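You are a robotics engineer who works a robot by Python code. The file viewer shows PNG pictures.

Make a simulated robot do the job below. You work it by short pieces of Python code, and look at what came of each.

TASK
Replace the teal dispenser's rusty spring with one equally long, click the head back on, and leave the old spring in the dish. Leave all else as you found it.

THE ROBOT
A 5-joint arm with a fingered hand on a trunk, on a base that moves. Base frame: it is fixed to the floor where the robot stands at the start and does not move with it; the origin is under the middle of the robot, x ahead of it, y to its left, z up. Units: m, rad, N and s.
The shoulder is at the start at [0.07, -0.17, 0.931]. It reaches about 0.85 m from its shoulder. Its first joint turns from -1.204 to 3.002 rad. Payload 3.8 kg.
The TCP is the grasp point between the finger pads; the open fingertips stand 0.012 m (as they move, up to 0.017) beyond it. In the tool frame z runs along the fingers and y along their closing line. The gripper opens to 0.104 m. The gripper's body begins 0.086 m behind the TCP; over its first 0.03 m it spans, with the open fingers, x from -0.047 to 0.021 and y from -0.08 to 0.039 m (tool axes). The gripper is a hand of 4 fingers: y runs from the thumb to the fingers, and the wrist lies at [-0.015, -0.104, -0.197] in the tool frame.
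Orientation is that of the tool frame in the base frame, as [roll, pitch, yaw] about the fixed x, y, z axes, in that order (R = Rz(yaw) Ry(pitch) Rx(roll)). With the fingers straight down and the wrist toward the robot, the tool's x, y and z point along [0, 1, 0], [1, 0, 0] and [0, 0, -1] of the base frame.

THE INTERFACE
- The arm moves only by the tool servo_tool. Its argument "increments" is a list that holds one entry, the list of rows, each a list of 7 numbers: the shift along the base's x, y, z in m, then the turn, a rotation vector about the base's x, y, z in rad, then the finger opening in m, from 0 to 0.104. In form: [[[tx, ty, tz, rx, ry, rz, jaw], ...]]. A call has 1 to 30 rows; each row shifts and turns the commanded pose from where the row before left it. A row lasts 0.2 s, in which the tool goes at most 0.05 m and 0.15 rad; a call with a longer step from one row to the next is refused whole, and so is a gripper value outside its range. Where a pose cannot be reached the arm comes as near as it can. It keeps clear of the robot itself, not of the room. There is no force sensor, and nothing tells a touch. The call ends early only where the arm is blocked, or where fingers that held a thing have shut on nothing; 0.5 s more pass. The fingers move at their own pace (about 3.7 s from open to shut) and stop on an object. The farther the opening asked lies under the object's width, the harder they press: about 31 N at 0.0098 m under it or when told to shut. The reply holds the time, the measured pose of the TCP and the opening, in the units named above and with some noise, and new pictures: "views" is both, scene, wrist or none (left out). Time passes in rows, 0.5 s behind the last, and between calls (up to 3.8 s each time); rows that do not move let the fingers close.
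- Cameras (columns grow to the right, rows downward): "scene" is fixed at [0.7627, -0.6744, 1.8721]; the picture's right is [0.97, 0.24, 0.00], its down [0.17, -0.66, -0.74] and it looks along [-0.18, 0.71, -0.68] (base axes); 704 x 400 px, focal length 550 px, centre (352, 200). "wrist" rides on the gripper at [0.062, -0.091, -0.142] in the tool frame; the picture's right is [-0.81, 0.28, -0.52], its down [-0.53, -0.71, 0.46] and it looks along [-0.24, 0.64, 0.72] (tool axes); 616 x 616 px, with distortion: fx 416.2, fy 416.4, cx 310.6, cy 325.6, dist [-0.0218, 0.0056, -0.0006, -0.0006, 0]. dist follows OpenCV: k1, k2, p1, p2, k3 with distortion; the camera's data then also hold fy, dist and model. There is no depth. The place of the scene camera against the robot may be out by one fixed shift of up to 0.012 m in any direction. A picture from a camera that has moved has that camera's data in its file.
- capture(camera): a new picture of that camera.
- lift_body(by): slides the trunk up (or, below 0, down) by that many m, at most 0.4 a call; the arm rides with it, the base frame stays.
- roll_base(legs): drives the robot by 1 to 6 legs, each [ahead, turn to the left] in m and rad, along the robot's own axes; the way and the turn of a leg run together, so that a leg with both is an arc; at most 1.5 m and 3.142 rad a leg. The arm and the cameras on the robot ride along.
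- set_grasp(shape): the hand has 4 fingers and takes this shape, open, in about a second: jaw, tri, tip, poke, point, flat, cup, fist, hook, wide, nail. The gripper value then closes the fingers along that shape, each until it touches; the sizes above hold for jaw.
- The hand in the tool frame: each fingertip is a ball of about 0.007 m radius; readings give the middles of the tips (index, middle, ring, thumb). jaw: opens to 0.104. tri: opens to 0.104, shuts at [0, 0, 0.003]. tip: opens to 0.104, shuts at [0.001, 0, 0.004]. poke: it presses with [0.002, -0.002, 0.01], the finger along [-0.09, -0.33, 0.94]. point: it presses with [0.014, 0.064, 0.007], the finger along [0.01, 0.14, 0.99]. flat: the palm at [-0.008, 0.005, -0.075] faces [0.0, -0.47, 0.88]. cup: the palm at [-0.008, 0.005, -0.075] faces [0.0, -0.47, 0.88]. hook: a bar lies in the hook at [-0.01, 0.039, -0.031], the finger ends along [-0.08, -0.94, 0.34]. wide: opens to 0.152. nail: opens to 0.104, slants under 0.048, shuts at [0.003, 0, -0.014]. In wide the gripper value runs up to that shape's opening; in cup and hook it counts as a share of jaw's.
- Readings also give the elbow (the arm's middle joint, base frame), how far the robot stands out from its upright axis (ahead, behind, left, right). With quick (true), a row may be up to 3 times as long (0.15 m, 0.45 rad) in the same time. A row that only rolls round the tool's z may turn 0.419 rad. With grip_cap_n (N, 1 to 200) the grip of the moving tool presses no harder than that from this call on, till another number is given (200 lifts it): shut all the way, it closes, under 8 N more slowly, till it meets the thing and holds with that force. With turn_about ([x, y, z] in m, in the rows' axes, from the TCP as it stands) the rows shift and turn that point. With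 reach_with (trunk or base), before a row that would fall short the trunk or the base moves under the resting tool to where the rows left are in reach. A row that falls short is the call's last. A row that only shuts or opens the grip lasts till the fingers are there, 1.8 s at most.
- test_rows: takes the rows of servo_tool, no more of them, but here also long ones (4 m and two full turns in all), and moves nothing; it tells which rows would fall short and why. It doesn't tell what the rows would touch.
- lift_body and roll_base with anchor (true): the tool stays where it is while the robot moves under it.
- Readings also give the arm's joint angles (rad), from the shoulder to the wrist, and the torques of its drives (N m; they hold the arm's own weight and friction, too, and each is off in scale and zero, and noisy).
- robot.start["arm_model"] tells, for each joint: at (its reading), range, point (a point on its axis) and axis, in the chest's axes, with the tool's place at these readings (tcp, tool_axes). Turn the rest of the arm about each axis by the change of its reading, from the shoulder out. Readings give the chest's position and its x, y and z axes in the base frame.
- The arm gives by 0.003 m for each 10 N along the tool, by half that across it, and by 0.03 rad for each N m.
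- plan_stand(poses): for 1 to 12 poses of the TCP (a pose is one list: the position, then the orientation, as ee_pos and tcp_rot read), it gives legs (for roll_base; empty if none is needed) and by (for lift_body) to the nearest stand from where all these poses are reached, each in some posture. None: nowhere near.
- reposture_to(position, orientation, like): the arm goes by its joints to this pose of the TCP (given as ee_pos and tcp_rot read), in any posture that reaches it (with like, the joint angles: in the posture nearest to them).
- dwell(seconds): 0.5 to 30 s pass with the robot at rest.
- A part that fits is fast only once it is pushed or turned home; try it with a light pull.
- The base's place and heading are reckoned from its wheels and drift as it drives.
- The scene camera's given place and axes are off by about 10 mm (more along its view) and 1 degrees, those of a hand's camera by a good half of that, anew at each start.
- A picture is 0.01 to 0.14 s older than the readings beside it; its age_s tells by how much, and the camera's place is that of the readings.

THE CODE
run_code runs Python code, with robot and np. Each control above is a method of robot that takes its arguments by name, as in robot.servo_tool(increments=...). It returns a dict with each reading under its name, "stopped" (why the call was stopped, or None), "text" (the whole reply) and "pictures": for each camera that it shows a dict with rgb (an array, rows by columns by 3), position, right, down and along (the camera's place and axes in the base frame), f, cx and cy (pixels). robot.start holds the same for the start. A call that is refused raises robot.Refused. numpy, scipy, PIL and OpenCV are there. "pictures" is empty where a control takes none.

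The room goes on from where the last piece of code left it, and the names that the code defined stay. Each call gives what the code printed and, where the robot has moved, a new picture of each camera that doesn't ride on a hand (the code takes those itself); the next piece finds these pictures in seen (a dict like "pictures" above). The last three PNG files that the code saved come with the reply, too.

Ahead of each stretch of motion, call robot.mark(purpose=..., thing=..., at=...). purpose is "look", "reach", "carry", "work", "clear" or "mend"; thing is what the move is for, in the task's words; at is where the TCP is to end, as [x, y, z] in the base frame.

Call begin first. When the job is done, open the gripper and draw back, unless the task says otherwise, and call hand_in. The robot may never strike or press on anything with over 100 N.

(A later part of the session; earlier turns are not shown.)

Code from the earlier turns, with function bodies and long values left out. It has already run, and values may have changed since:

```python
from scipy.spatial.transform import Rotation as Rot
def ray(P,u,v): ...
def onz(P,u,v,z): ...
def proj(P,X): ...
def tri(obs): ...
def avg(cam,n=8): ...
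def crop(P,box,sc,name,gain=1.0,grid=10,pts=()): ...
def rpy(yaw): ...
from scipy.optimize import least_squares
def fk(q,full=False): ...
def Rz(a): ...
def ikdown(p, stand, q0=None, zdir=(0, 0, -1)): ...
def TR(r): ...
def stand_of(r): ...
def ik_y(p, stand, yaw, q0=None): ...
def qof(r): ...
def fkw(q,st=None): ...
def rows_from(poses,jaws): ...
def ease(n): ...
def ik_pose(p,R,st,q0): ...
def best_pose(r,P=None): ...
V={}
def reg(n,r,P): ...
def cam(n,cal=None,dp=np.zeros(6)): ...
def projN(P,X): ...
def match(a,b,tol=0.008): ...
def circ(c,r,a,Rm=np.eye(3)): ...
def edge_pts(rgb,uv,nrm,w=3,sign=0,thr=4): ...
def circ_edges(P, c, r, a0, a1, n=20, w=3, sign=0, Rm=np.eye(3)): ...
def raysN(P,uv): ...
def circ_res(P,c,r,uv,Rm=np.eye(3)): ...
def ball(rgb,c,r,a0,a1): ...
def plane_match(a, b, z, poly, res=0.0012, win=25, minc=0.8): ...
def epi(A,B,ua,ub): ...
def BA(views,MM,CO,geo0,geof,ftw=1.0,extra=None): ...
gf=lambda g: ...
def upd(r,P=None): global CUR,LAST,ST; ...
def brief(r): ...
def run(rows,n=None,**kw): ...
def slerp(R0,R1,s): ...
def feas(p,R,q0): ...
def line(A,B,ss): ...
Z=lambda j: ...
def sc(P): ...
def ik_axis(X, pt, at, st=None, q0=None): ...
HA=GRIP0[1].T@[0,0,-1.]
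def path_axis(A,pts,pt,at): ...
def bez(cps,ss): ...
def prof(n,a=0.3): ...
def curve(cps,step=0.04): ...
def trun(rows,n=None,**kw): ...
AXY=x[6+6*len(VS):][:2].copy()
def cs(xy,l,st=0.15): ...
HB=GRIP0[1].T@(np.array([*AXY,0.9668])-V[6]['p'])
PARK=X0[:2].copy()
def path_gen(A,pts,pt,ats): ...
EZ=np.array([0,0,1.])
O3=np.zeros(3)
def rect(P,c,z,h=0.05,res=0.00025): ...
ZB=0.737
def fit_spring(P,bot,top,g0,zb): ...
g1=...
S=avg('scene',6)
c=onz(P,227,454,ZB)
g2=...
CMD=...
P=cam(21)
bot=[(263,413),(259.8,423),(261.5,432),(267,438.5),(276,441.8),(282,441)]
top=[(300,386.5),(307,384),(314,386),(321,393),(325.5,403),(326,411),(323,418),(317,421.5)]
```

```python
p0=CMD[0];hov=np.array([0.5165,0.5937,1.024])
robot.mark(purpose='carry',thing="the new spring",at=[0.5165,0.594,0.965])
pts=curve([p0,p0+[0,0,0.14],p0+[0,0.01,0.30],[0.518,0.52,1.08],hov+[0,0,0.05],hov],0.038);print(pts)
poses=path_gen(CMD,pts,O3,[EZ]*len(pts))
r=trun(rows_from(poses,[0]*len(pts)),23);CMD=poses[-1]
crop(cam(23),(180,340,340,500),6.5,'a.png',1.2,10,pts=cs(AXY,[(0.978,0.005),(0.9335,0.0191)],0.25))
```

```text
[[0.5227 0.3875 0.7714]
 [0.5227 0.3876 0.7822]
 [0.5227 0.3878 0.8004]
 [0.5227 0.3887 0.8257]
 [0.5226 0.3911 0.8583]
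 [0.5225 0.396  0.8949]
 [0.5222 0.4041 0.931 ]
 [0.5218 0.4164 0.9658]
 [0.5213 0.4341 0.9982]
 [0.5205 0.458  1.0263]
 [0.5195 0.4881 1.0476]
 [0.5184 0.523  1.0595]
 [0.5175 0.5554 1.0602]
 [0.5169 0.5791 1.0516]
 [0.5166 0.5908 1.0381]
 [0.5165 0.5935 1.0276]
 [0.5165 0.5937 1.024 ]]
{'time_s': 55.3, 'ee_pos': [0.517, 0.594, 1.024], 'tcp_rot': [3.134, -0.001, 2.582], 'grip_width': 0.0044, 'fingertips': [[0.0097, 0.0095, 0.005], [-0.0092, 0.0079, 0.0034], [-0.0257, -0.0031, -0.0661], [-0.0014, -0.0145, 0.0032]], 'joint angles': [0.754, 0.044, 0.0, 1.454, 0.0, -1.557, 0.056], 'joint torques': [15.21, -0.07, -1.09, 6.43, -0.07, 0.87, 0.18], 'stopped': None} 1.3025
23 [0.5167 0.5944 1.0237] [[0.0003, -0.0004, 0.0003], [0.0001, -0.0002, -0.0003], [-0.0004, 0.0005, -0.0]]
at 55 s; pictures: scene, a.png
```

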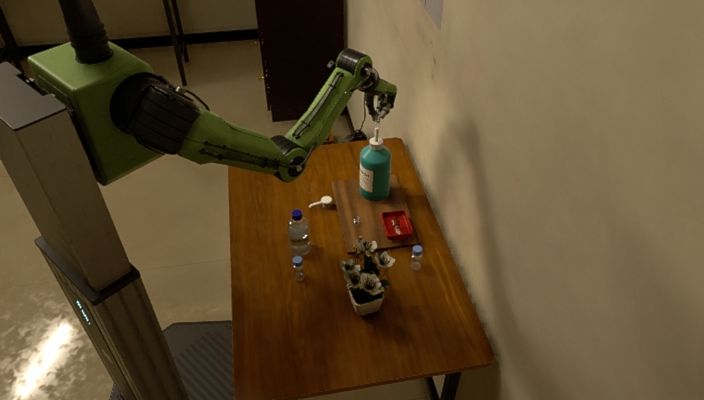

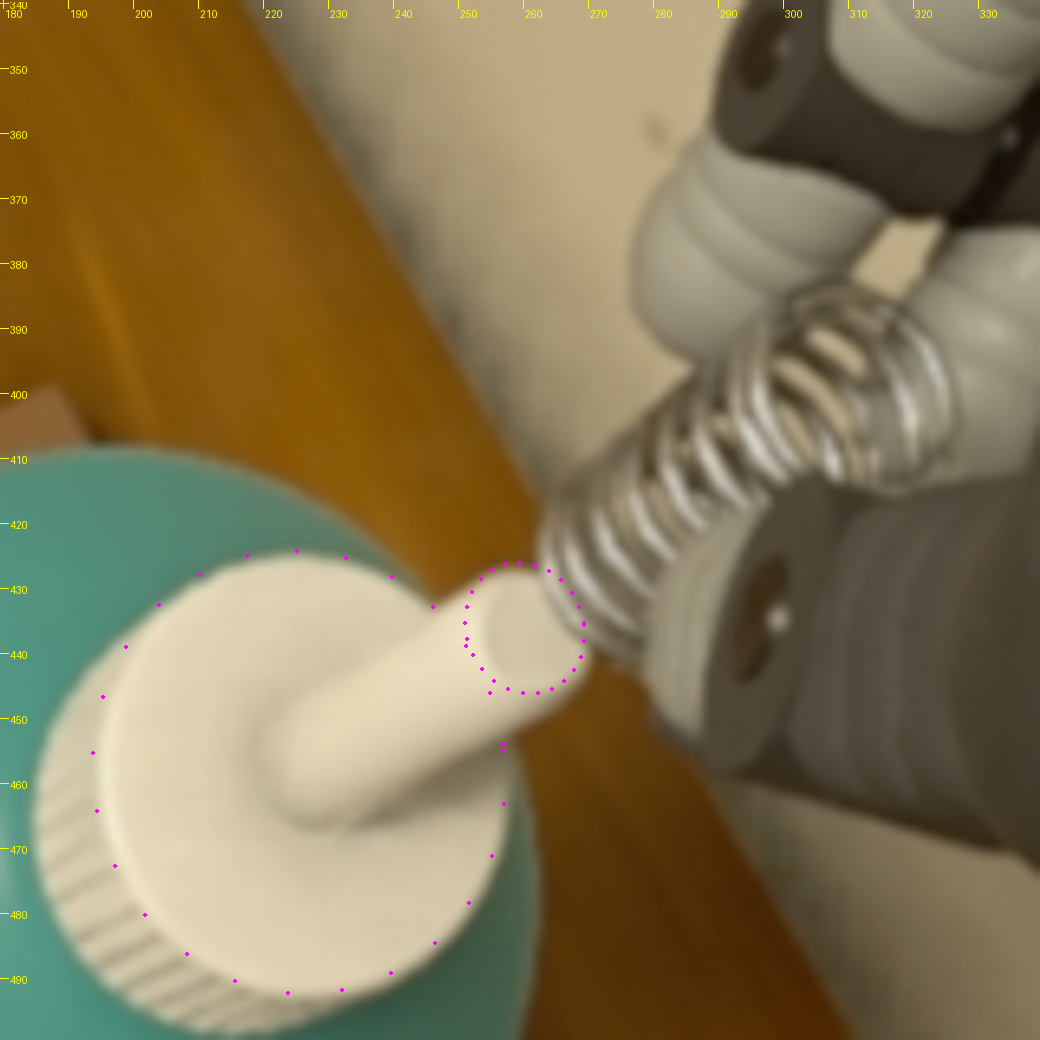

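```python
def fit_axis(n,rngs,tiprng=None):
    P=cam(n);c=AXY.copy()
    for it in range(2):
        e=np.vstack([circ_edges(P,[*c,0.9335],0.0191,a0,a1,12,3,-1) for a0,a1 in rngs])
        s=least_squares(lambda g:circ_res(P,np.r_[g,0.9335],0.0191,e),c,loss='soft_l1',f_scale=0.3);c=s.x
    print(n,'collar',c,len(e),np.sqrt(np.mean(s.fun**2)).round(2),'in tool',V[n]['R'].T@(np.r_[c,V[n]['p'][2]]-V[n]['p']))
    return c
c14=fit_axis(14,[(35,95),(-95,-65)]);c15=fit_axis(15,[(40,100)]);c17=fit_axis(17,[(30,95),(-95,-45)]);c23=fit_axis(23,[(30,95),(-95,-45)])
def fit_held(n,bot,top,L=0.0304,rr=0.008):
    P=cam(n);p,R=V[n]['p'],V[n]['R'];ft=np.array(V[n]['r']['fingertips'])[[0,1,3]]
    gc=np.array([0.25*(ft[0,0]+ft[1,0])+0.25*ft[2,0],0.5*(0.5*(ft[0,1]+ft[1,1])+ft[2,1])+0.0015,0.004])
    def geo(g):
        Rm=Rot.from_rotvec([g[3],g[4],0]).as_matrix();b=p+g[:3];return b,b+L*Rm[:,2],Rm
    def f(g):
        b,t,Rm=geo(g);w=p+R@gc;d=(w-b)@Rm
        return np.r_[circ_res(P,b,rr,np.array(bot),Rm)/0.5,circ_res(P,t,rr,np.array(top),Rm)/0.5,d[:2]/0.0005]
    s=least_squares(f,[0,0,-0.029,0,0],x_scale=[.001]*3+[.02]*2);b,t,Rm=geo(s.x)
    print(n,'bottom',b,'top',t,'tool',R.T@(b-p),R.T@(t-p),'gc',gc,'tilt',np.degrees(s.x[3:]),s.fun.round(1));return b,t,Rm
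o=fit_held(17,[(266.5,411.5),(264,421),(265.5,430),(270,436.5),(275,439.7)],[(303,385),(310,382.3),(318,384.5),(325,391),(329.5,400),(330,408),(328,413.5),(294.8,399)])
b,t,Rm=fit_held(23,[(265,415.5),(262.5,424),(264,433),(268.5,439),(274,442.2)],[(300,385.5),(307.5,383),(315,385),(322,391),(326.5,400),(327.3,407),(292,400)])
crop(cam(23),(240,370,340,460),11,'a.png',1.1,10,pts=cs(c23,[(0.978,0.005)],0.25)+list(circ(b,0.008,np.arange(0,6.28,.2),Rm))+list(circ(t,0.008,np.arange(0,6.28,.2),Rm)))
crop(cam(17),(240,370,340,460),11,'b.png',1.1,10,pts=list(circ(o[0],0.008,np.arange(0,6.28,.2),o[2]))+list(circ(o[1],0.008,np.arange(0,6.28,.2),o[2])))
S=avg('scene',12);crop(S,(360,100,395,150),20,'c.png',1.2,5)
```

```text
14 collar [0.5164 0.5939] 24 0.18 in tool [-0.0003 -0.0025 -0.    ]
15 collar [0.5169 0.5934] 12 0.09 in tool [-0.0006  0.0017  0.    ]
17 collar [0.5168 0.5937] 24 0.12 in tool [0.     0.0016 0.    ]
23 collar [0.5167 0.5936] 24 0.07 in tool [-0.0004 -0.0007 -0.    ]
17 bottom [0.5154 0.592  0.9901] top [0.5146 0.5922 1.0205] tool [ 0.0003 -0.0006  0.0243] [ 0.0011 -0.0007 -0.006 ] gc [-0.     -0.0008  0.004 ] tilt [-0.4022 -1.5034] [-0.9  0.6 -0.2 -0.5 -0.3  1.4 -0.7 -1.  -0.3 -0.4 -0.3  0.3 -1.7  1.5
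 -1.1]
23 bottom [0.5159 0.5931 0.9982] top [0.5148 0.5946 1.0286] tool [-0.     -0.0016  0.0254] [ 0.0017 -0.0008 -0.0049] gc [-0.0002 -0.0014  0.004 ] tilt [-2.7404 -2.113 ] [-0.2  0.2 -0.7 -0.5  0.4  1.2 -0.8 -1.2 -0.7  0.1  0.2 -1.5  2.1 -2.1]
at 55 s; pictures: a.png, b.png, c.png
```

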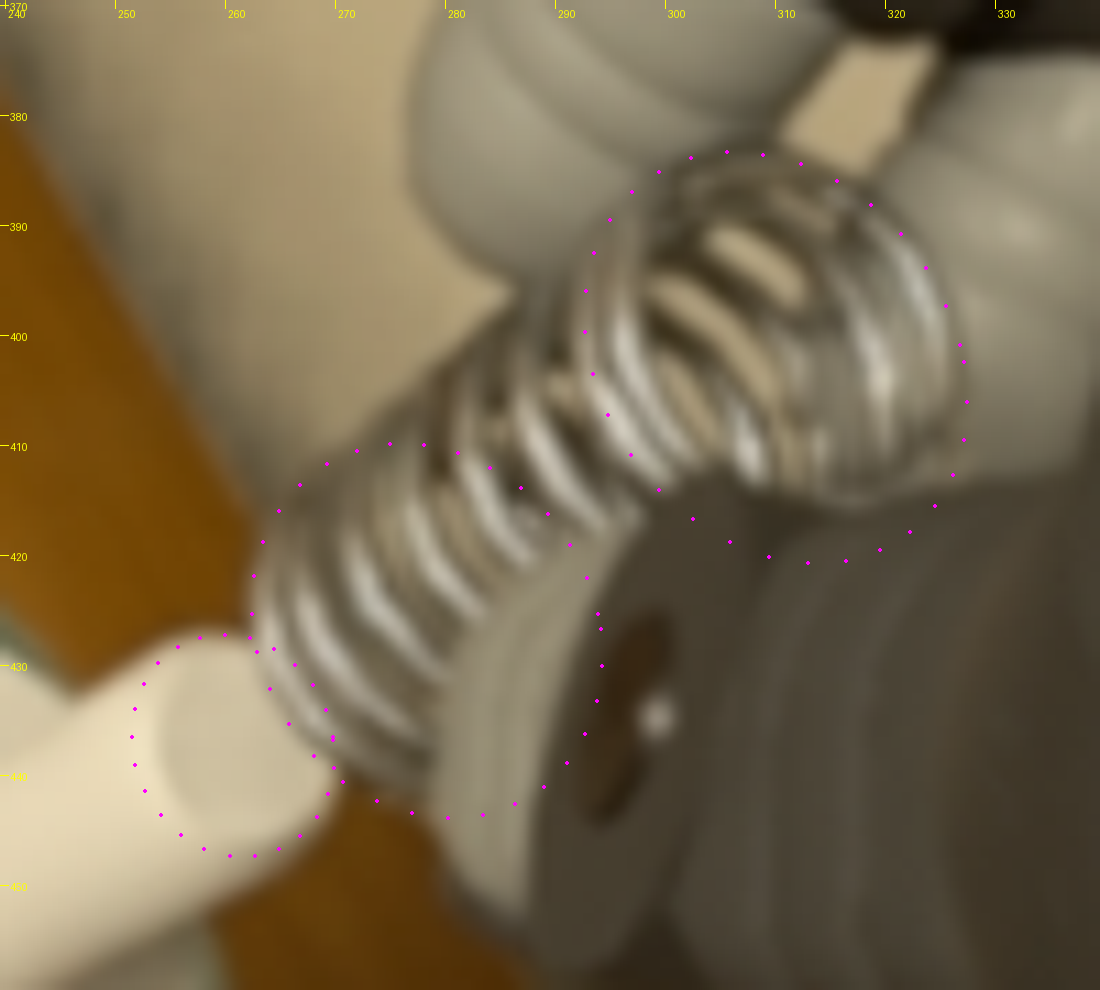

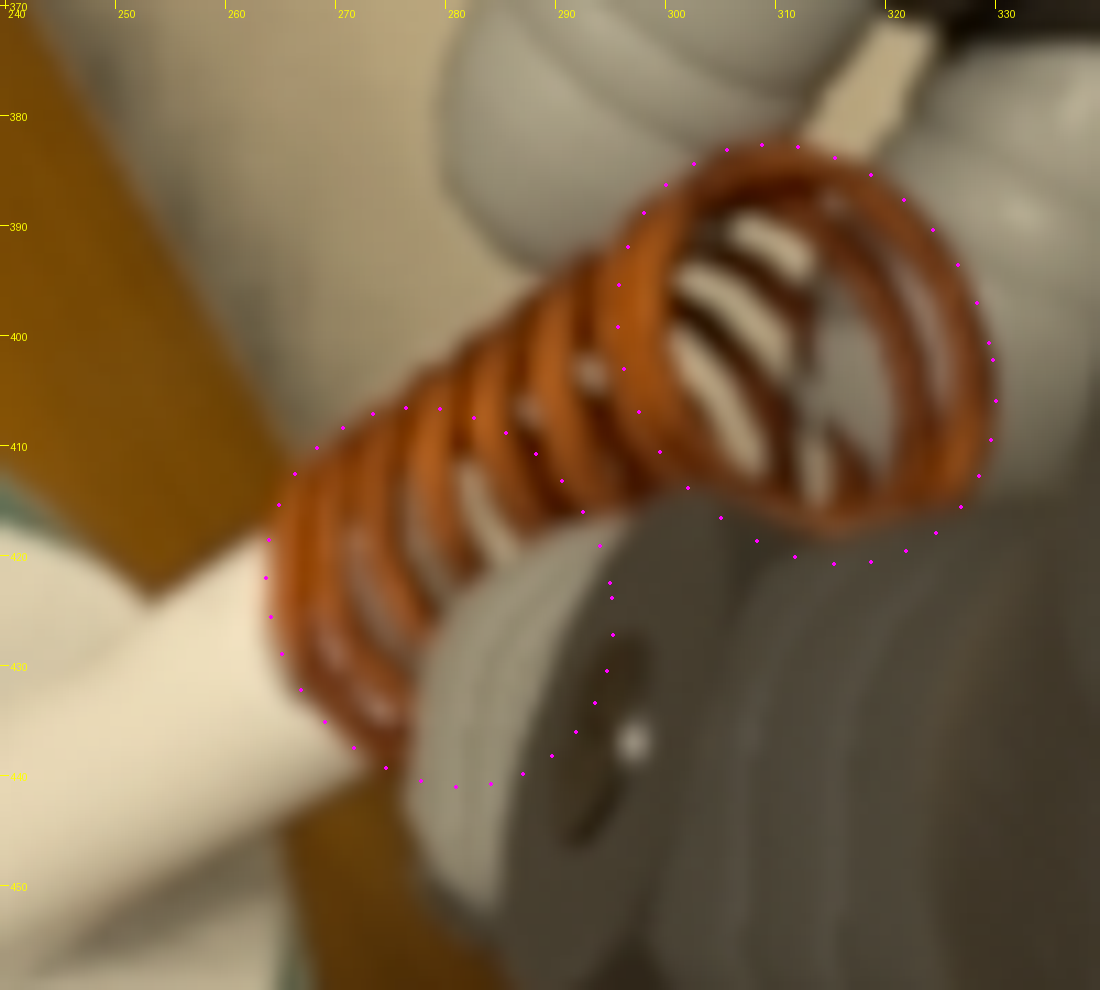

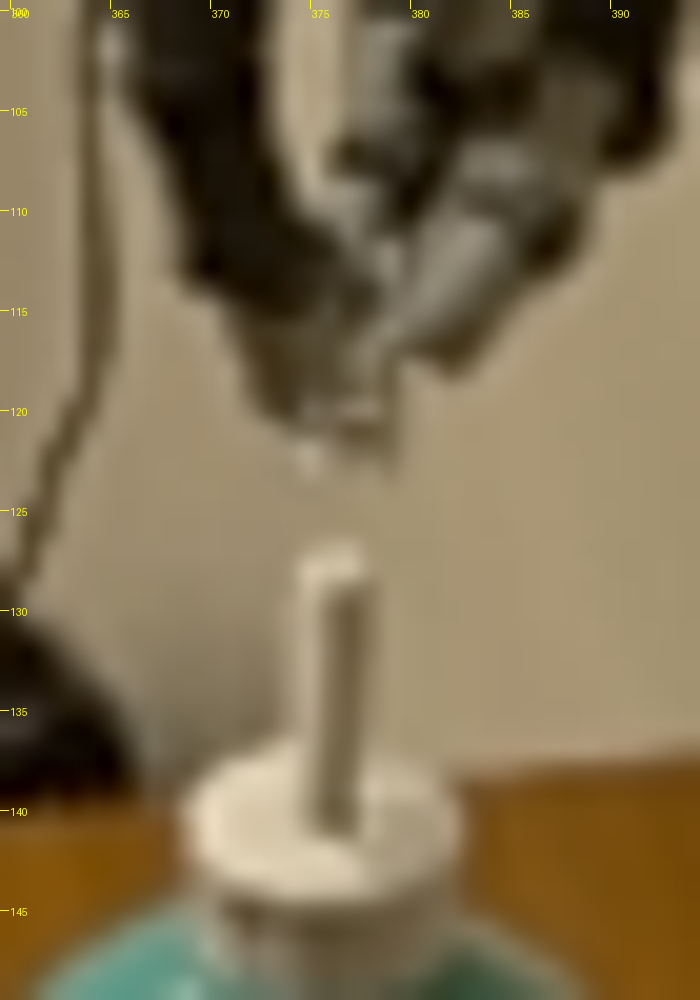

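```python
SB=np.array([-0.0013,0.0003,0.0305]);SA=np.array([-0.035,-0.022,1.]);SA/=np.linalg.norm(SA)
AX2=np.array([0.5167,0.5936])
CMD=CUR;print(CMD[0]+CMD[1]@SB)
pts=[[*AX2,z] for z in(0.990,0.985,0.982)]
poses=path_gen(CMD,pts,SB,[(EZ+SA)/2,SA,SA])
r=trun(rows_from(poses,[0]*3),24);CMD=poses[-1];print(CUR[0]+CUR[1]@SB,CUR[1]@SA)
c24=fit_axis(24,[(30,95),(-95,-50)])
pb=CUR[0]+CUR[1]@(SB-0.0008*SA)
crop(cam(24),(230,370,340,470),10,'a.png',1.1,10,pts=cs(c24,[(0.978,0.005)],0.25)+list(circ(pb,0.008,np.arange(0,6.28,.2))))
S=avg('scene',12);crop(S,(360,100,395,150),20,'c.png',1.2,5)
```

```text
[0.518  0.5941 0.9932]
{'time_s': 56.2, 'ee_pos': [0.5153, 0.5905, 1.0123], 'tcp_rot': [3.12, -0.034, 2.539], 'grip_width': 0.0044, 'fingertips': [[0.0097, 0.0095, 0.005], [-0.0092, 0.0079, 0.0034], [-0.0257, -0.0031, -0.0661], [-0.0014, -0.0145, 0.0032]], 'joint angles': [0.714, 0.047, 0.0, 1.475, 0.0, -1.522, 0.11], 'joint torques': [15.56, -0.02, -1.08, 6.14, -0.09, 0.92, 0.08], 'stopped': None} 1.3025
24 [0.5155 0.591  1.0117] [[-0.0002, -0.0005, 0.0006], [-0.0, 0.0009, -0.0007], [0.0003, -0.0005, 0.0001]]
[0.5163 0.5916 0.9811] [ 0.0013 -0.0013 -1.    ]
24 collar [0.5163 0.5926] 24 0.1 in tool [0.0003 0.0017 0.    ]
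at 56 s; pictures: scene, a.png, c.png
```

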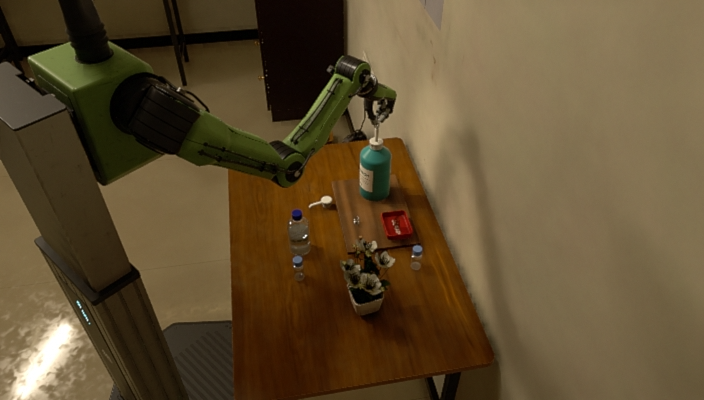

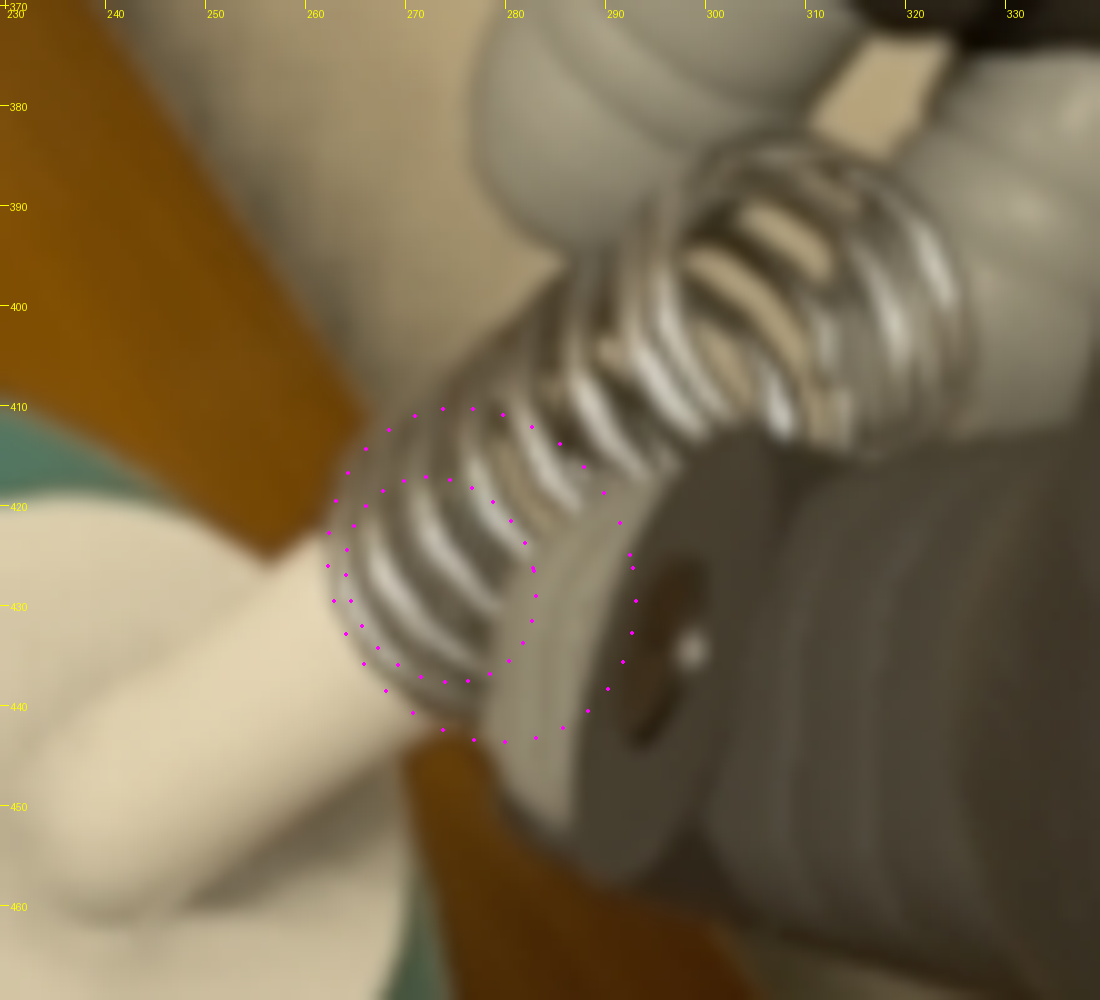

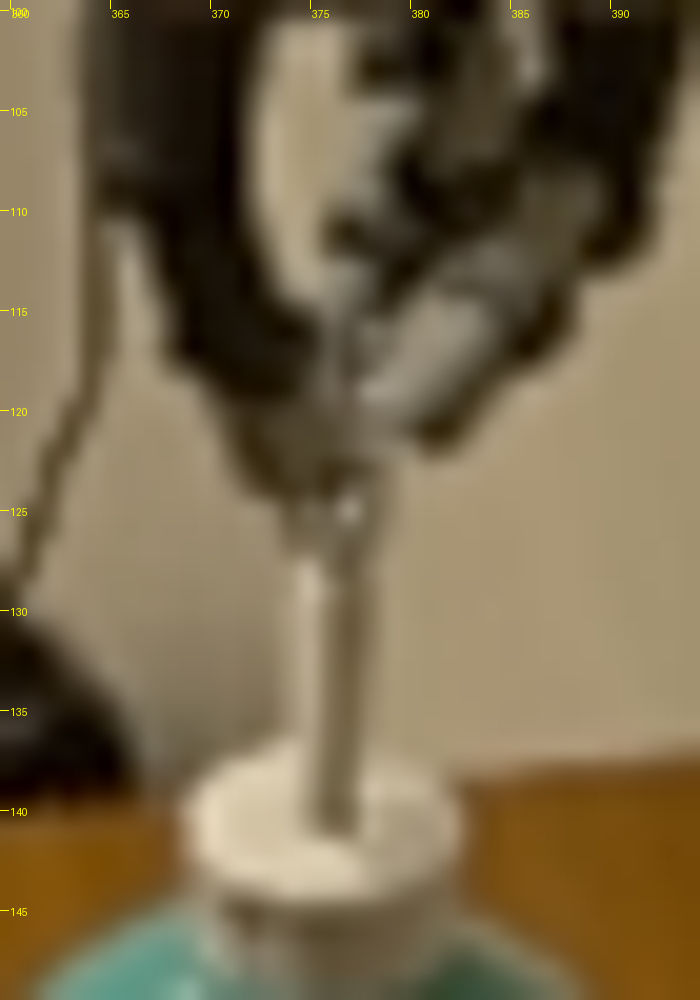

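```python
X0=CMD[0]+CMD[1]@SB
pts=[X0+[0.0001,0.001,-z] for z in(0.0005,0.002,0.004,0.007,0.011,0.015)]
poses=path_gen(CMD,pts,SB,[SA]*6)
r=trun(rows_from(poses,[0]*6),25);CMD=poses[-1];print(CUR[0]+CUR[1]@SB,CUR[1]@SA)
c=fit_axis(25,[(30,95)])
pb=CUR[0]+CUR[1]@(SB-0.0008*SA)
crop(cam(25),(220,370,340,470),9,'a.png',1.1,10,pts=cs(c,[(0.978,0.005)],0.25)+list(circ(pb,0.008,np.arange(0,6.28,.2))))
```

```text
{'time_s': 57.7, 'ee_pos': [0.5172, 0.5931, 0.9978], 'tcp_rot': [3.12, -0.033, 2.538], 'grip_width': 0.0045, 'fingertips': [[0.0097, 0.0095, 0.005], [-0.0092, 0.0079, 0.0034], [-0.0257, -0.0031, -0.0661], [0.0001, -0.0143, 0.0029]], 'joint angles': [0.698, 0.047, 0.0, 1.45, 0.0, -1.482, 0.11], 'joint torques': [14.92, 0.51, -0.97, 6.04, -0.1, 0.94, 0.15], 'stopped': None} 1.3025
25 [0.5167 0.5931 0.9976] [[0.0005, 0.0, 0.0002], [-0.0002, 0.0, -0.0009], [-0.0003, -0.0, 0.0007]]
[0.5175 0.5937 0.9671] [ 0.0015 -0.0018 -1.    ]
25 collar [0.5171 0.593 ] 12 0.09 in tool [-0.0004  0.0002 -0.    ]
at 58 s; pictures: scene, a.png
```

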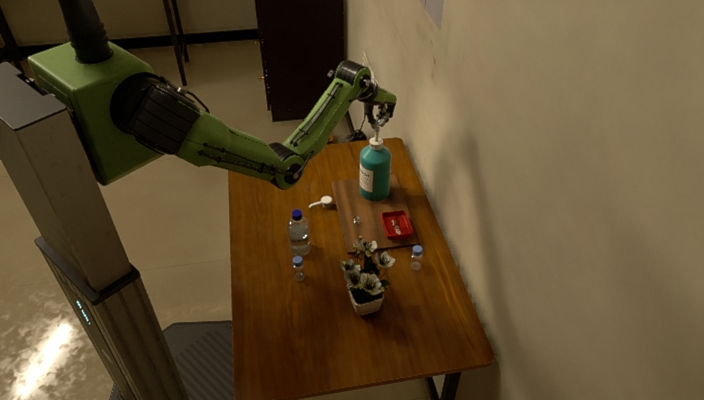

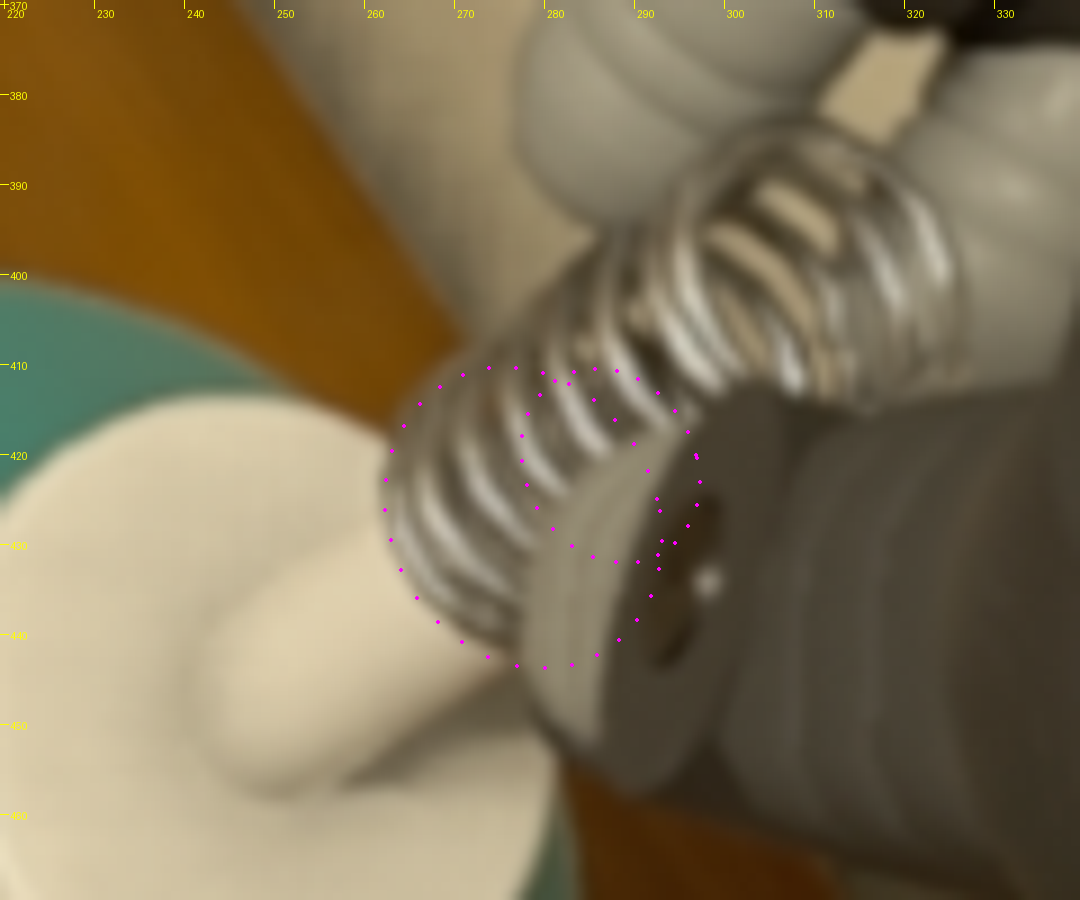

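```python
X0=CMD[0]+CMD[1]@SB
pts=[X0+[-0.0002,-0.0005,-z] for z in(0.003,0.009,0.016,0.023,0.028,0.0315,0.0332)]
poses=path_gen(CMD,pts,SB,[SA]*7)
r=trun(rows_from(poses,[0]*7),26);CMD=poses[-1];print(CUR[0]+CUR[1]@SB)
crop(cam(26),(220,340,380,480),6.5,'a.png',1.1,10)
if r['stopped'] is None:
    robot.mark(purpose='clear',thing="the new spring",at=[0.5165,0.593,1.01])
    r=run([Z(0.04)],27)
    crop(cam(27),(220,320,380,480),6.5,'b.png',1.2,10);c27=fit_axis(27,[(40,100)])
```

```text
{'time_s': 59.4, 'ee_pos': [0.5151, 0.5921, 0.9644], 'tcp_rot': [3.119, -0.033, 2.54], 'grip_width': 0.0045, 'fingertips': [[0.0097, 0.0095, 0.005], [-0.0092, 0.0079, 0.0034], [-0.0257, -0.0031, -0.0661], [0.0001, -0.0143, 0.0029]], 'joint angles': [0.653, 0.047, 0.0, 1.41, 0.0, -1.395, 0.113], 'joint torques': [14.74, 0.71, -1.06, 6.15, -0.15, 0.93, 0.11], 'stopped': None} 1.3025
26 [0.5161 0.5922 0.9644] [[-0.001, -0.0001, 0.0], [0.0006, 0.0002, -0.0], [0.0004, -0.0001, 0.0]]
[0.5169 0.5928 0.9339]
{'time_s': 60.9, 'ee_pos': [0.5153, 0.5921, 0.9645], 'tcp_rot': [3.119, -0.033, 2.54], 'grip_width': 0.0404, 'fingertips': [[0.0085, 0.0272, 0.0041], [-0.0098, 0.0265, 0.0039], [-0.0251, -0.007, -0.055], [-0.0002, -0.028, 0.0026]], 'joint angles': [0.653, 0.047, 0.0, 1.408, 0.0, -1.393, 0.113], 'joint torques': [14.83, 0.48, -1.09, 6.3, -0.12, 0.85, 0.12], 'stopped': None} 1.3025
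27 [0.5163 0.5922 0.9643] [[-0.001, -0.0001, 0.0002], [0.0006, 0.0003, -0.0004], [0.0004, -0.0002, 0.0002]]
27 collar [0.5169 0.5931] 12 0.13 in tool [-0.      0.0011  0.    ]
at 61 s; pictures: scene, a.png, b.png
```

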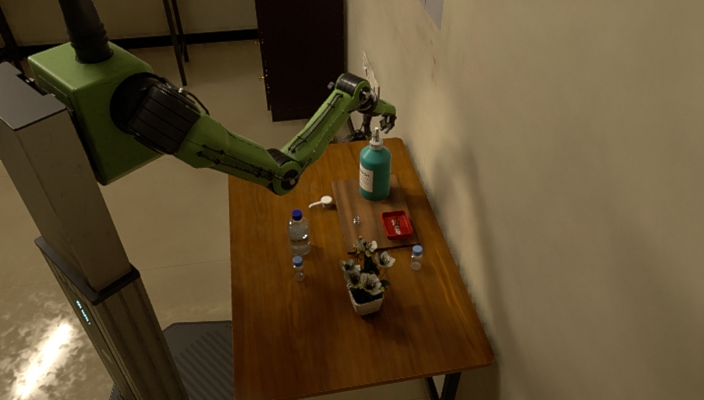

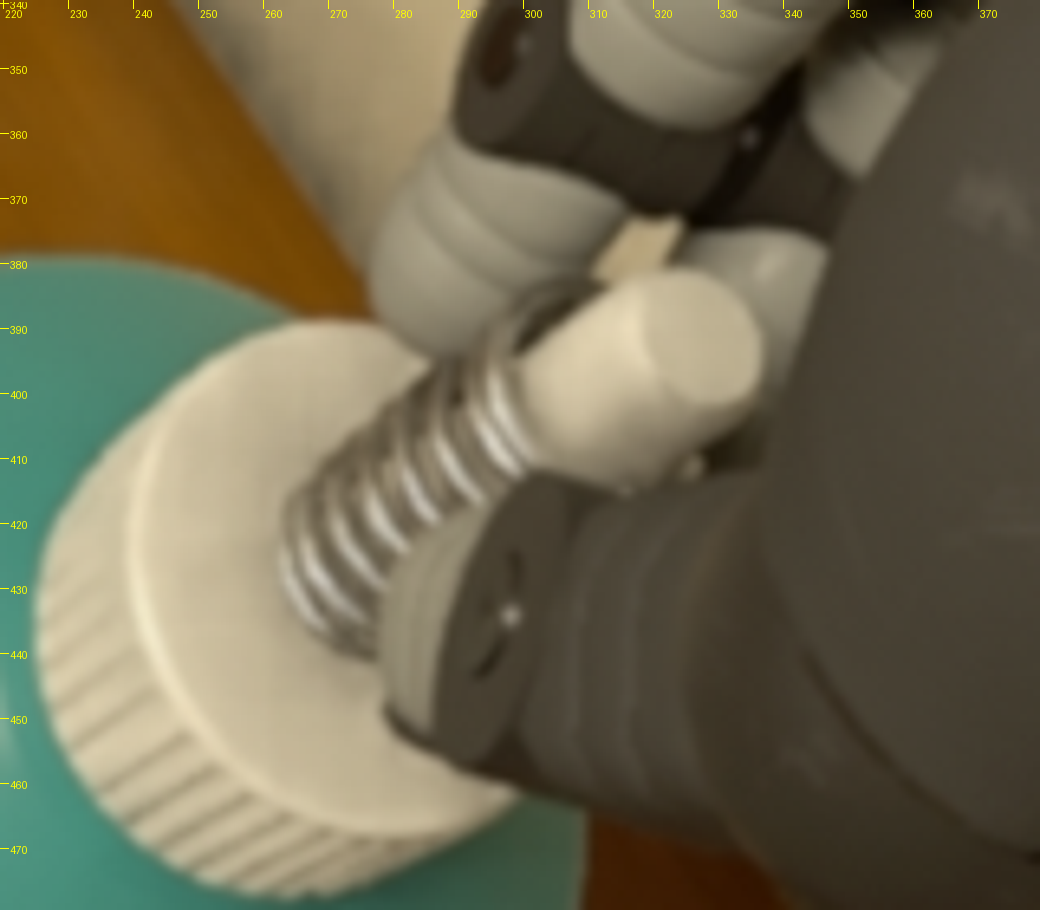

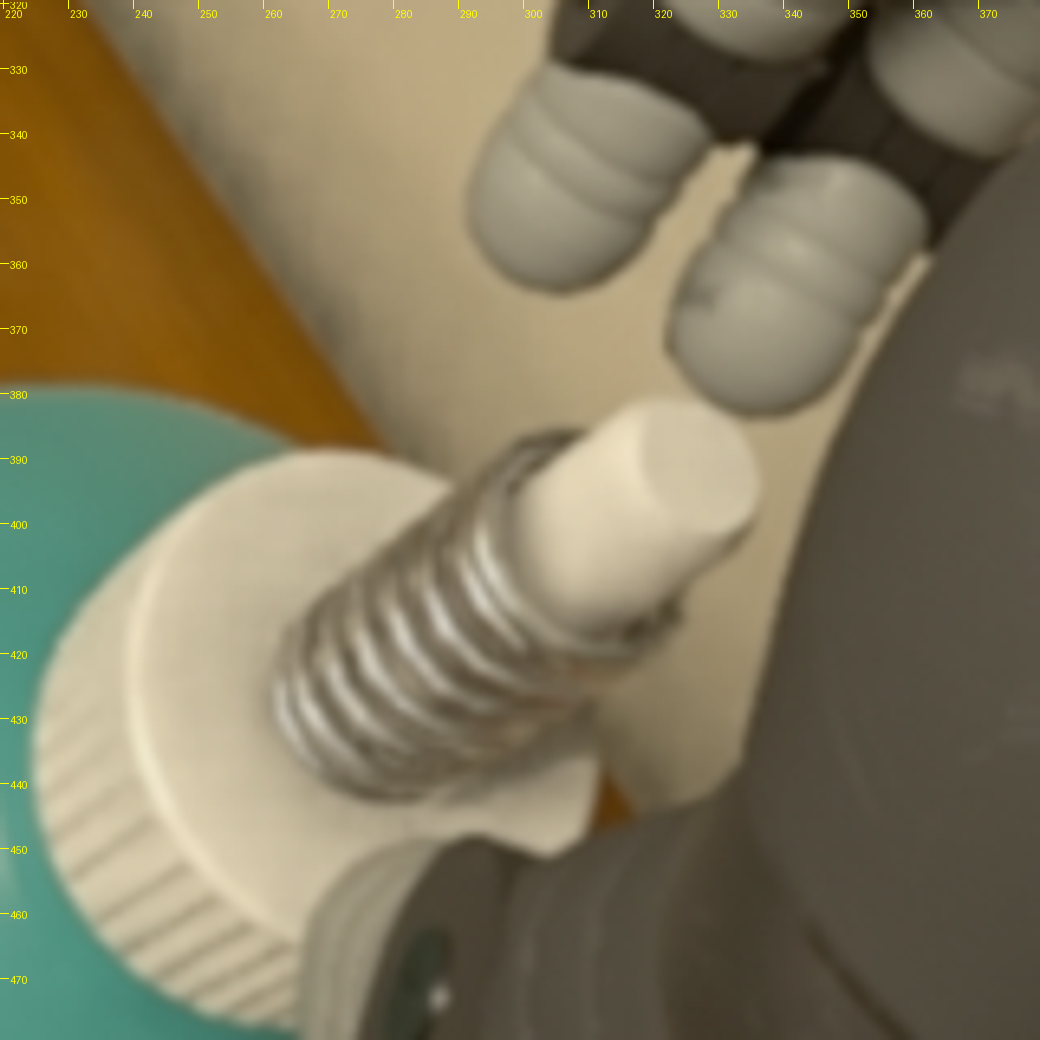

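```python
P=cam(13);c=PARK+[-0.001,-0.001]
e=np.array([(287.5,398),(290,381),(297,370.5),(310,366),(324,371),(336,382),(343.5,396),(294,423),(305,437.5),(320,444.5)])
sl=np.array([(262,405),(265,399),(270,394.5),(264.5,430),(269,436),(276,440.5)])
s=least_squares(lambda g:np.r_[circ_res(P,np.r_[g,0.7522],0.0156,e),circ_res(P,np.r_[g,0.7267],0.011,sl)],c);print(s.x,s.fun.round(1));HP=s.x
print(V[12]['R'].T@(np.r_[HP,0.7267]-V[12]['p']))
HB2=np.array([0.0,-0.0003,0.0])+HA*0.0245+np.array([-0.0012,0,0]);print(HB,HB2)
kg=ik_axis(np.r_[HP,0.7267],HB2,HA);pg=kg['p'];print(pg)
CMD=((CMD[0]+CUR[0])/2,CMD[1]);p0=CMD[0];hov=pg+[0,0,0.035]
pts=[p0+[0,0,0.008],p0+[0,0,0.026]]
d=np.array(bez([p0+[0,0,0.026],p0+[0,0,0.075],[0.44,0.545,1.05],[pg[0],pg[1],1.04],hov+[0,0,0.12],hov],np.linspace(0,1,300)))
sl_=np.r_[0,np.cumsum(np.linalg.norm(np.diff(d,axis=0),axis=1))]
v=np.array([2.2,2.6,3,3.5,4,4,4,4,4,3.2,2,0.8]);u=np.cumsum(v)/v.sum()*sl_[-1]
pts+=list(np.stack([np.interp(u,sl_,d[:,i]) for i in range(3)],1));n=len(pts);print(np.array(pts))
ats=[SA+(HA-SA)*np.clip((i-2)/8,0,1) for i in range(n)]
poses=path_gen(CMD,pts,O3,ats)
robot.mark(purpose='reach',thing="the dispenser's head",at=list(map(float,pg)))
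r=trun(rows_from(poses,[0.04]*2+[0.052]*(n-2)),28);CMD=poses[-1];print(CMD[0])
crop(cam(28),(130,320,380,530),4.4,'a.png',1.2,20,pts=cs(HP,[(0.7267,0.011),(0.7522,0.0156)]))
```

```text
[0.3861 0.5086] [-0.2 -0.9 -1.5 -1.3 -0.6 -1.2 -1.8 -0.4 -1.3 -1.9  0.8  0.5  0.2  0.2
 -0.1 -0.1]
[ 0.0028 -0.0001  0.0227]
[0.0029 0.0005 0.0233] [ 0.0033 -0.0003  0.0241]
[0.3849 0.509  0.751 ]
[[0.5161 0.5928 0.9723]
 [0.5161 0.5928 0.9903]
 [0.5099 0.589  1.0103]
 [0.4923 0.5778 1.0248]
 [0.4678 0.5623 1.0301]
 [0.4397 0.5443 1.0225]
 [0.4145 0.5281 0.9972]
 [0.3994 0.5184 0.9622]
 [0.3913 0.5131 0.9239]
 [0.3872 0.5105 0.8847]
 [0.3854 0.5093 0.8453]
 [0.385  0.509  0.8136]
 [0.3849 0.509  0.7939]
 [0.3849 0.509  0.786 ]]
{'time_s': 64.3, 'ee_pos': [0.3846, 0.5095, 0.7871], 'tcp_rot': [-3.138, 0.185, 3.071], 'grip_width': 0.0505, 'fingertips': [[0.0084, 0.0334, 0.0047], [-0.009, 0.033, 0.0032], [-0.0251, -0.0071, -0.0552], [-0.0006, -0.0337, 0.0037]], 'joint angles': [0.157, -0.12, 0.0, 1.548, 0.0, -1.051, -0.499], 'joint torques': [8.5, -2.36, -1.12, 6.78, -0.09, 0.76, 0.05], 'stopped': None} 1.3025
28 [0.3848 0.5102 0.7865] [[-0.0002, -0.0007, 0.0006], [0.0009, 0.0002, -0.001], [-0.0007, 0.0005, 0.0004]]
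[0.3849 0.509  0.786 ]
at 64 s; pictures: scene, a.png
```

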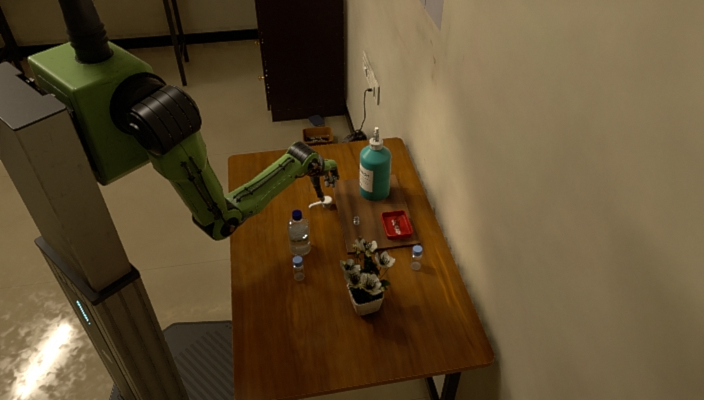

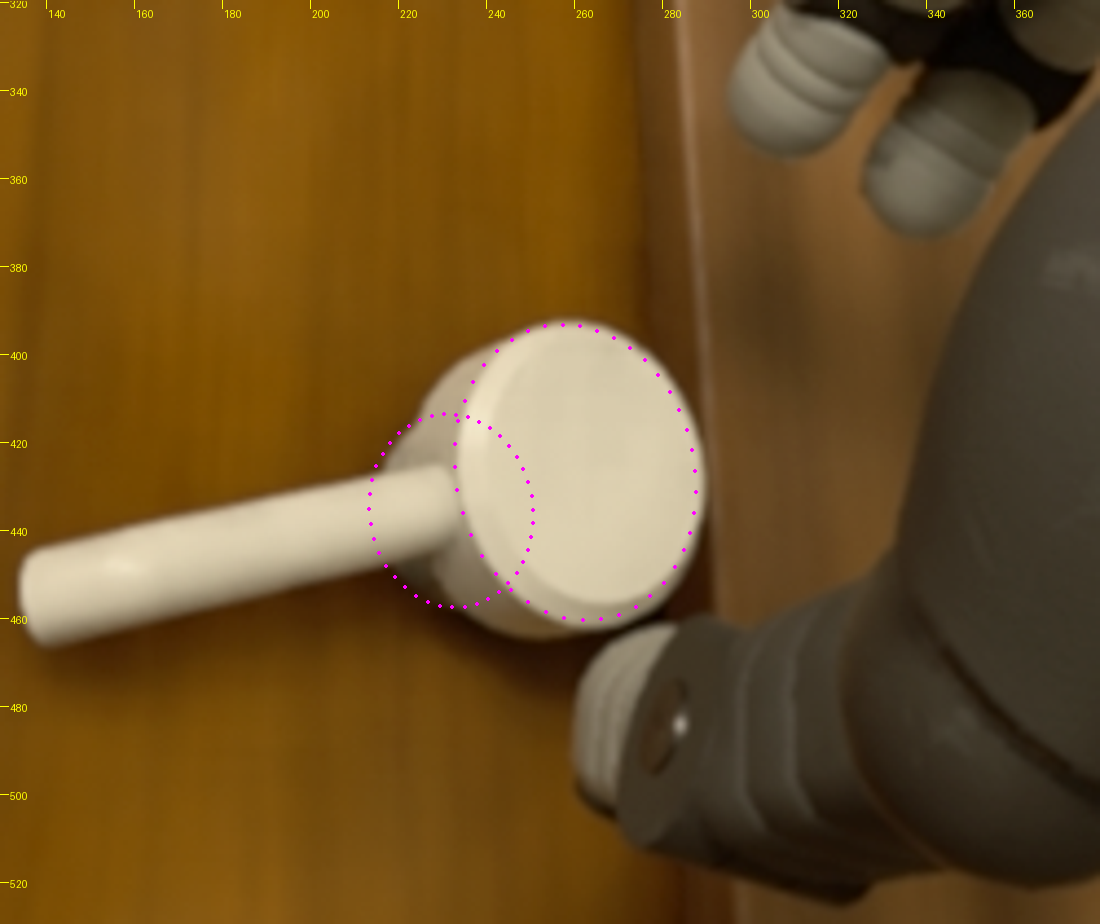

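```python
pts=[pg+[0.0003,-0.0003,z] for z in(0.028,0.016,0.006,0.0015,0)]
poses=path_gen(CMD,pts,O3,[HA]*5)
r=trun(rows_from(poses,[0.052]*5),29);CMD=poses[-1];print(CMD[0])
crop(cam(29),(170,330,370,490),5.5,'a.png',1.2,10,pts=cs(HP,[(0.7267,0.011),(0.7522,0.0156)]))
if np.linalg.norm(CUR[0]-pg)<0.0017:
    r=run([Z(0.0),Z(0.0)],30,grip_cap_n=25)
    crop(cam(30),(170,350,360,480),6,'b.png',1.2,10,pts=cs(HP,[(0.7267,0.011),(0.7522,0.0156)]))
```

```text
{'time_s': 65.7, 'ee_pos': [0.386, 0.5072, 0.7514], 'tcp_rot': [-3.139, 0.184, 3.055], 'grip_width': 0.0505, 'fingertips': [[0.0084, 0.0334, 0.0047], [-0.009, 0.033, 0.0032], [-0.0251, -0.0071, -0.0552], [-0.0006, -0.0337, 0.0037]], 'joint angles': [0.154, -0.112, 0.0, 1.428, 0.0, -0.927, -0.482], 'joint torques': [8.55, -1.92, -1.12, 6.68, -0.14, 0.93, 0.14], 'stopped': None} 1.3025
29 [0.3856 0.5082 0.7509] [[0.0004, -0.001, 0.0005], [-0.0005, 0.0004, -0.0009], [0.0, 0.0006, 0.0004]]
[0.3852 0.5087 0.751 ]
{'time_s': 67.8, 'ee_pos': [0.3851, 0.5087, 0.7505], 'tcp_rot': [-3.139, 0.184, 3.055], 'grip_width': 0.0222, 'fingertips': [[0.0085, 0.0183, 0.0054], [-0.0087, 0.0181, 0.0033], [-0.0252, -0.0074, -0.0611], [-0.001, -0.0195, 0.0032]], 'joint angles': [0.155, -0.112, 0.0, 1.429, 0.0, -0.927, -0.48], 'joint torques': [8.7, -1.66, -0.96, 6.54, -0.1, 0.73, 0.15], 'stopped': None} 1.3025
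30 [0.3855 0.509  0.7511] [[-0.0004, -0.0003, -0.0006], [-0.0001, 0.0003, -0.0002], [0.0005, -0.0, 0.0008]]
at 68 s; pictures: scene, a.png, b.png
```

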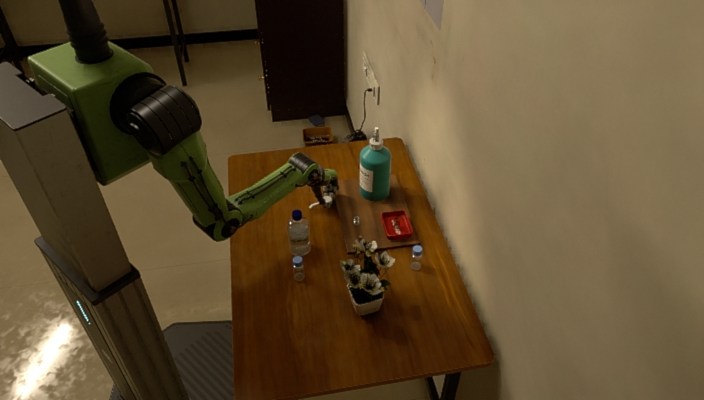

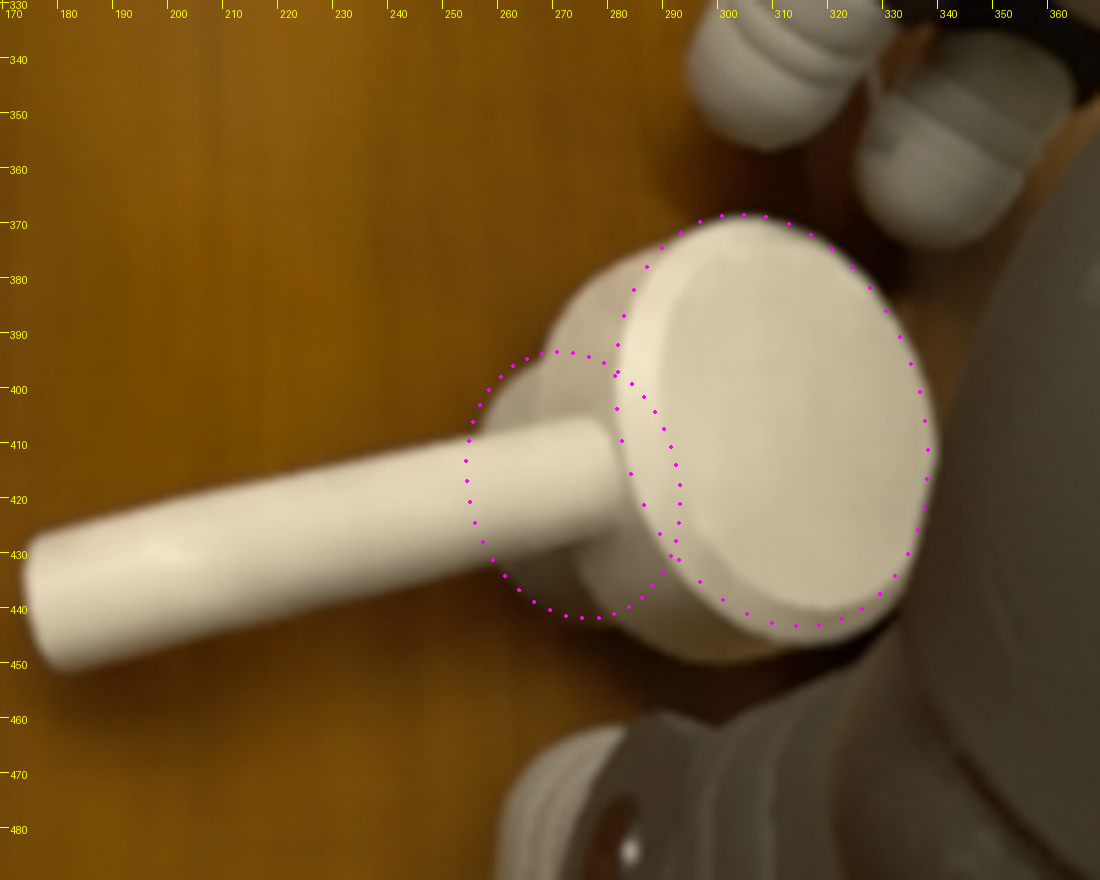

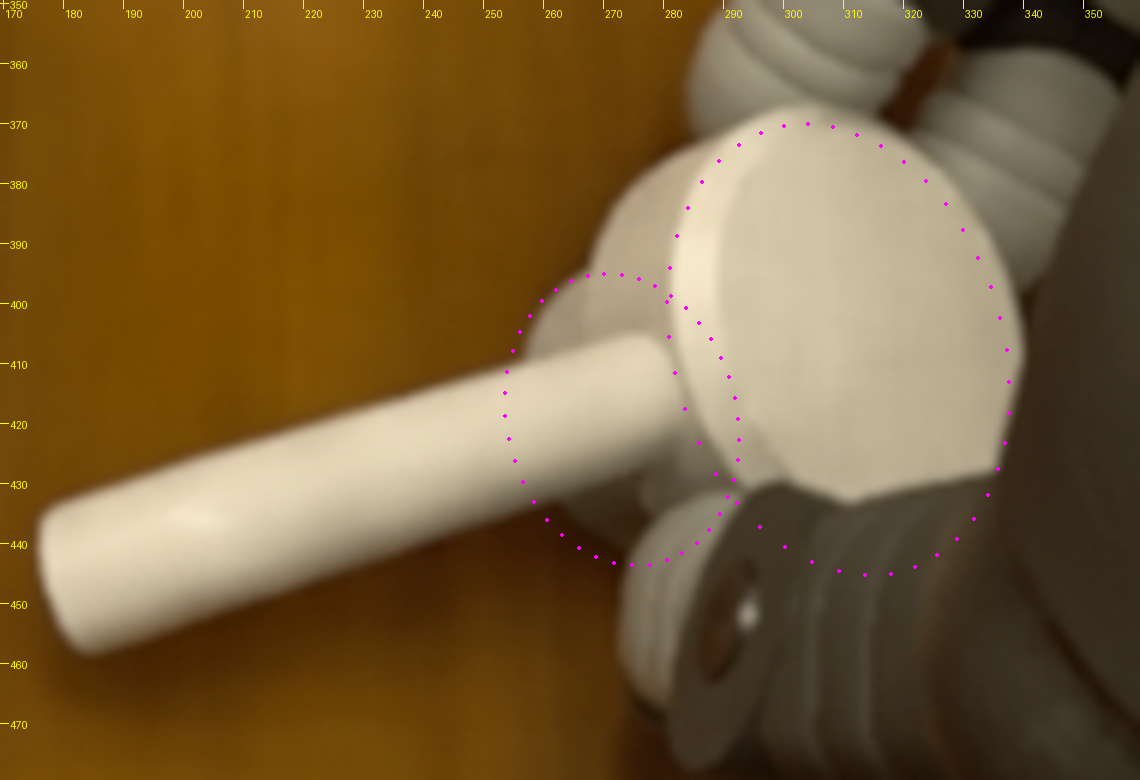

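```python
HB3=np.array([0.0028,0.0008,0.0243])
X0=CMD[0]+CMD[1]@HB3;hov=np.array([*AX2,0.994])
robot.mark(purpose='carry',thing="the dispenser's head",at=[0.515,0.594,0.991])
pts=curve([X0,X0+[0,0,0.15],X0+[0,0,0.31],[0.44,0.545,1.05],hov+[0,0,0.04],hov],0.038);print(pts)
poses=path_gen(CMD,pts,HB3,[HA]*len(pts))
r=trun(rows_from(poses,[0]*len(pts)),31);CMD=poses[-1];print(CUR[0]+CUR[1]@HB3,CUR[1]@HA)
crop(cam(31),(150,350,360,495),5.5,'a.png',1.1,10,pts=cs(AX2,[(0.978,0.005),(0.9335,0.0191)],0.25))
S=avg('scene',12);crop(S,(355,100,395,150),20,'c.png',1.2,5)
```

```text
[[0.387  0.5093 0.7304]
 [0.387  0.5094 0.742 ]
 [0.3871 0.5094 0.7613]
 [0.3873 0.5095 0.7883]
 [0.3881 0.5101 0.8231]
 [0.3899 0.5113 0.8601]
 [0.3932 0.5135 0.8969]
 [0.399  0.5173 0.9333]
 [0.4086 0.5237 0.9685]
 [0.4246 0.5341 1.0001]
 [0.4493 0.5502 1.0219]
 [0.4779 0.5687 1.0271]
 [0.4997 0.5827 1.0201]
 [0.5124 0.5909 1.0083]
 [0.5164 0.5934 0.9978]
 [0.5167 0.5936 0.994 ]]
{'time_s': 71.4, 'ee_pos': [0.5144, 0.5923, 1.0179], 'tcp_rot': [-3.14, 0.187, 2.861], 'grip_width': 0.0214, 'fingertips': [[0.0082, 0.0182, 0.0037], [-0.0101, 0.0175, 0.0026], [-0.0252, -0.0037, -0.0663], [-0.001, -0.0195, 0.0032]], 'joint angles': [0.74, 0.021, 0.0, 1.457, 0.0, -1.531, -0.279], 'joint torques': [15.13, 0.62, -1.18, 5.59, -0.13, 0.94, 0.14], 'stopped': None} 1.3025
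31 [0.514  0.5931 1.0173] [[0.0004, -0.0008, 0.0006], [0.0003, 0.0005, -0.0007], [-0.0007, 0.0002, 0.0001]]
[0.5159 0.5933 0.9929] [ 0.0013 -0.0021 -1.    ]
at 71 s; pictures: scene, a.png, c.png
```

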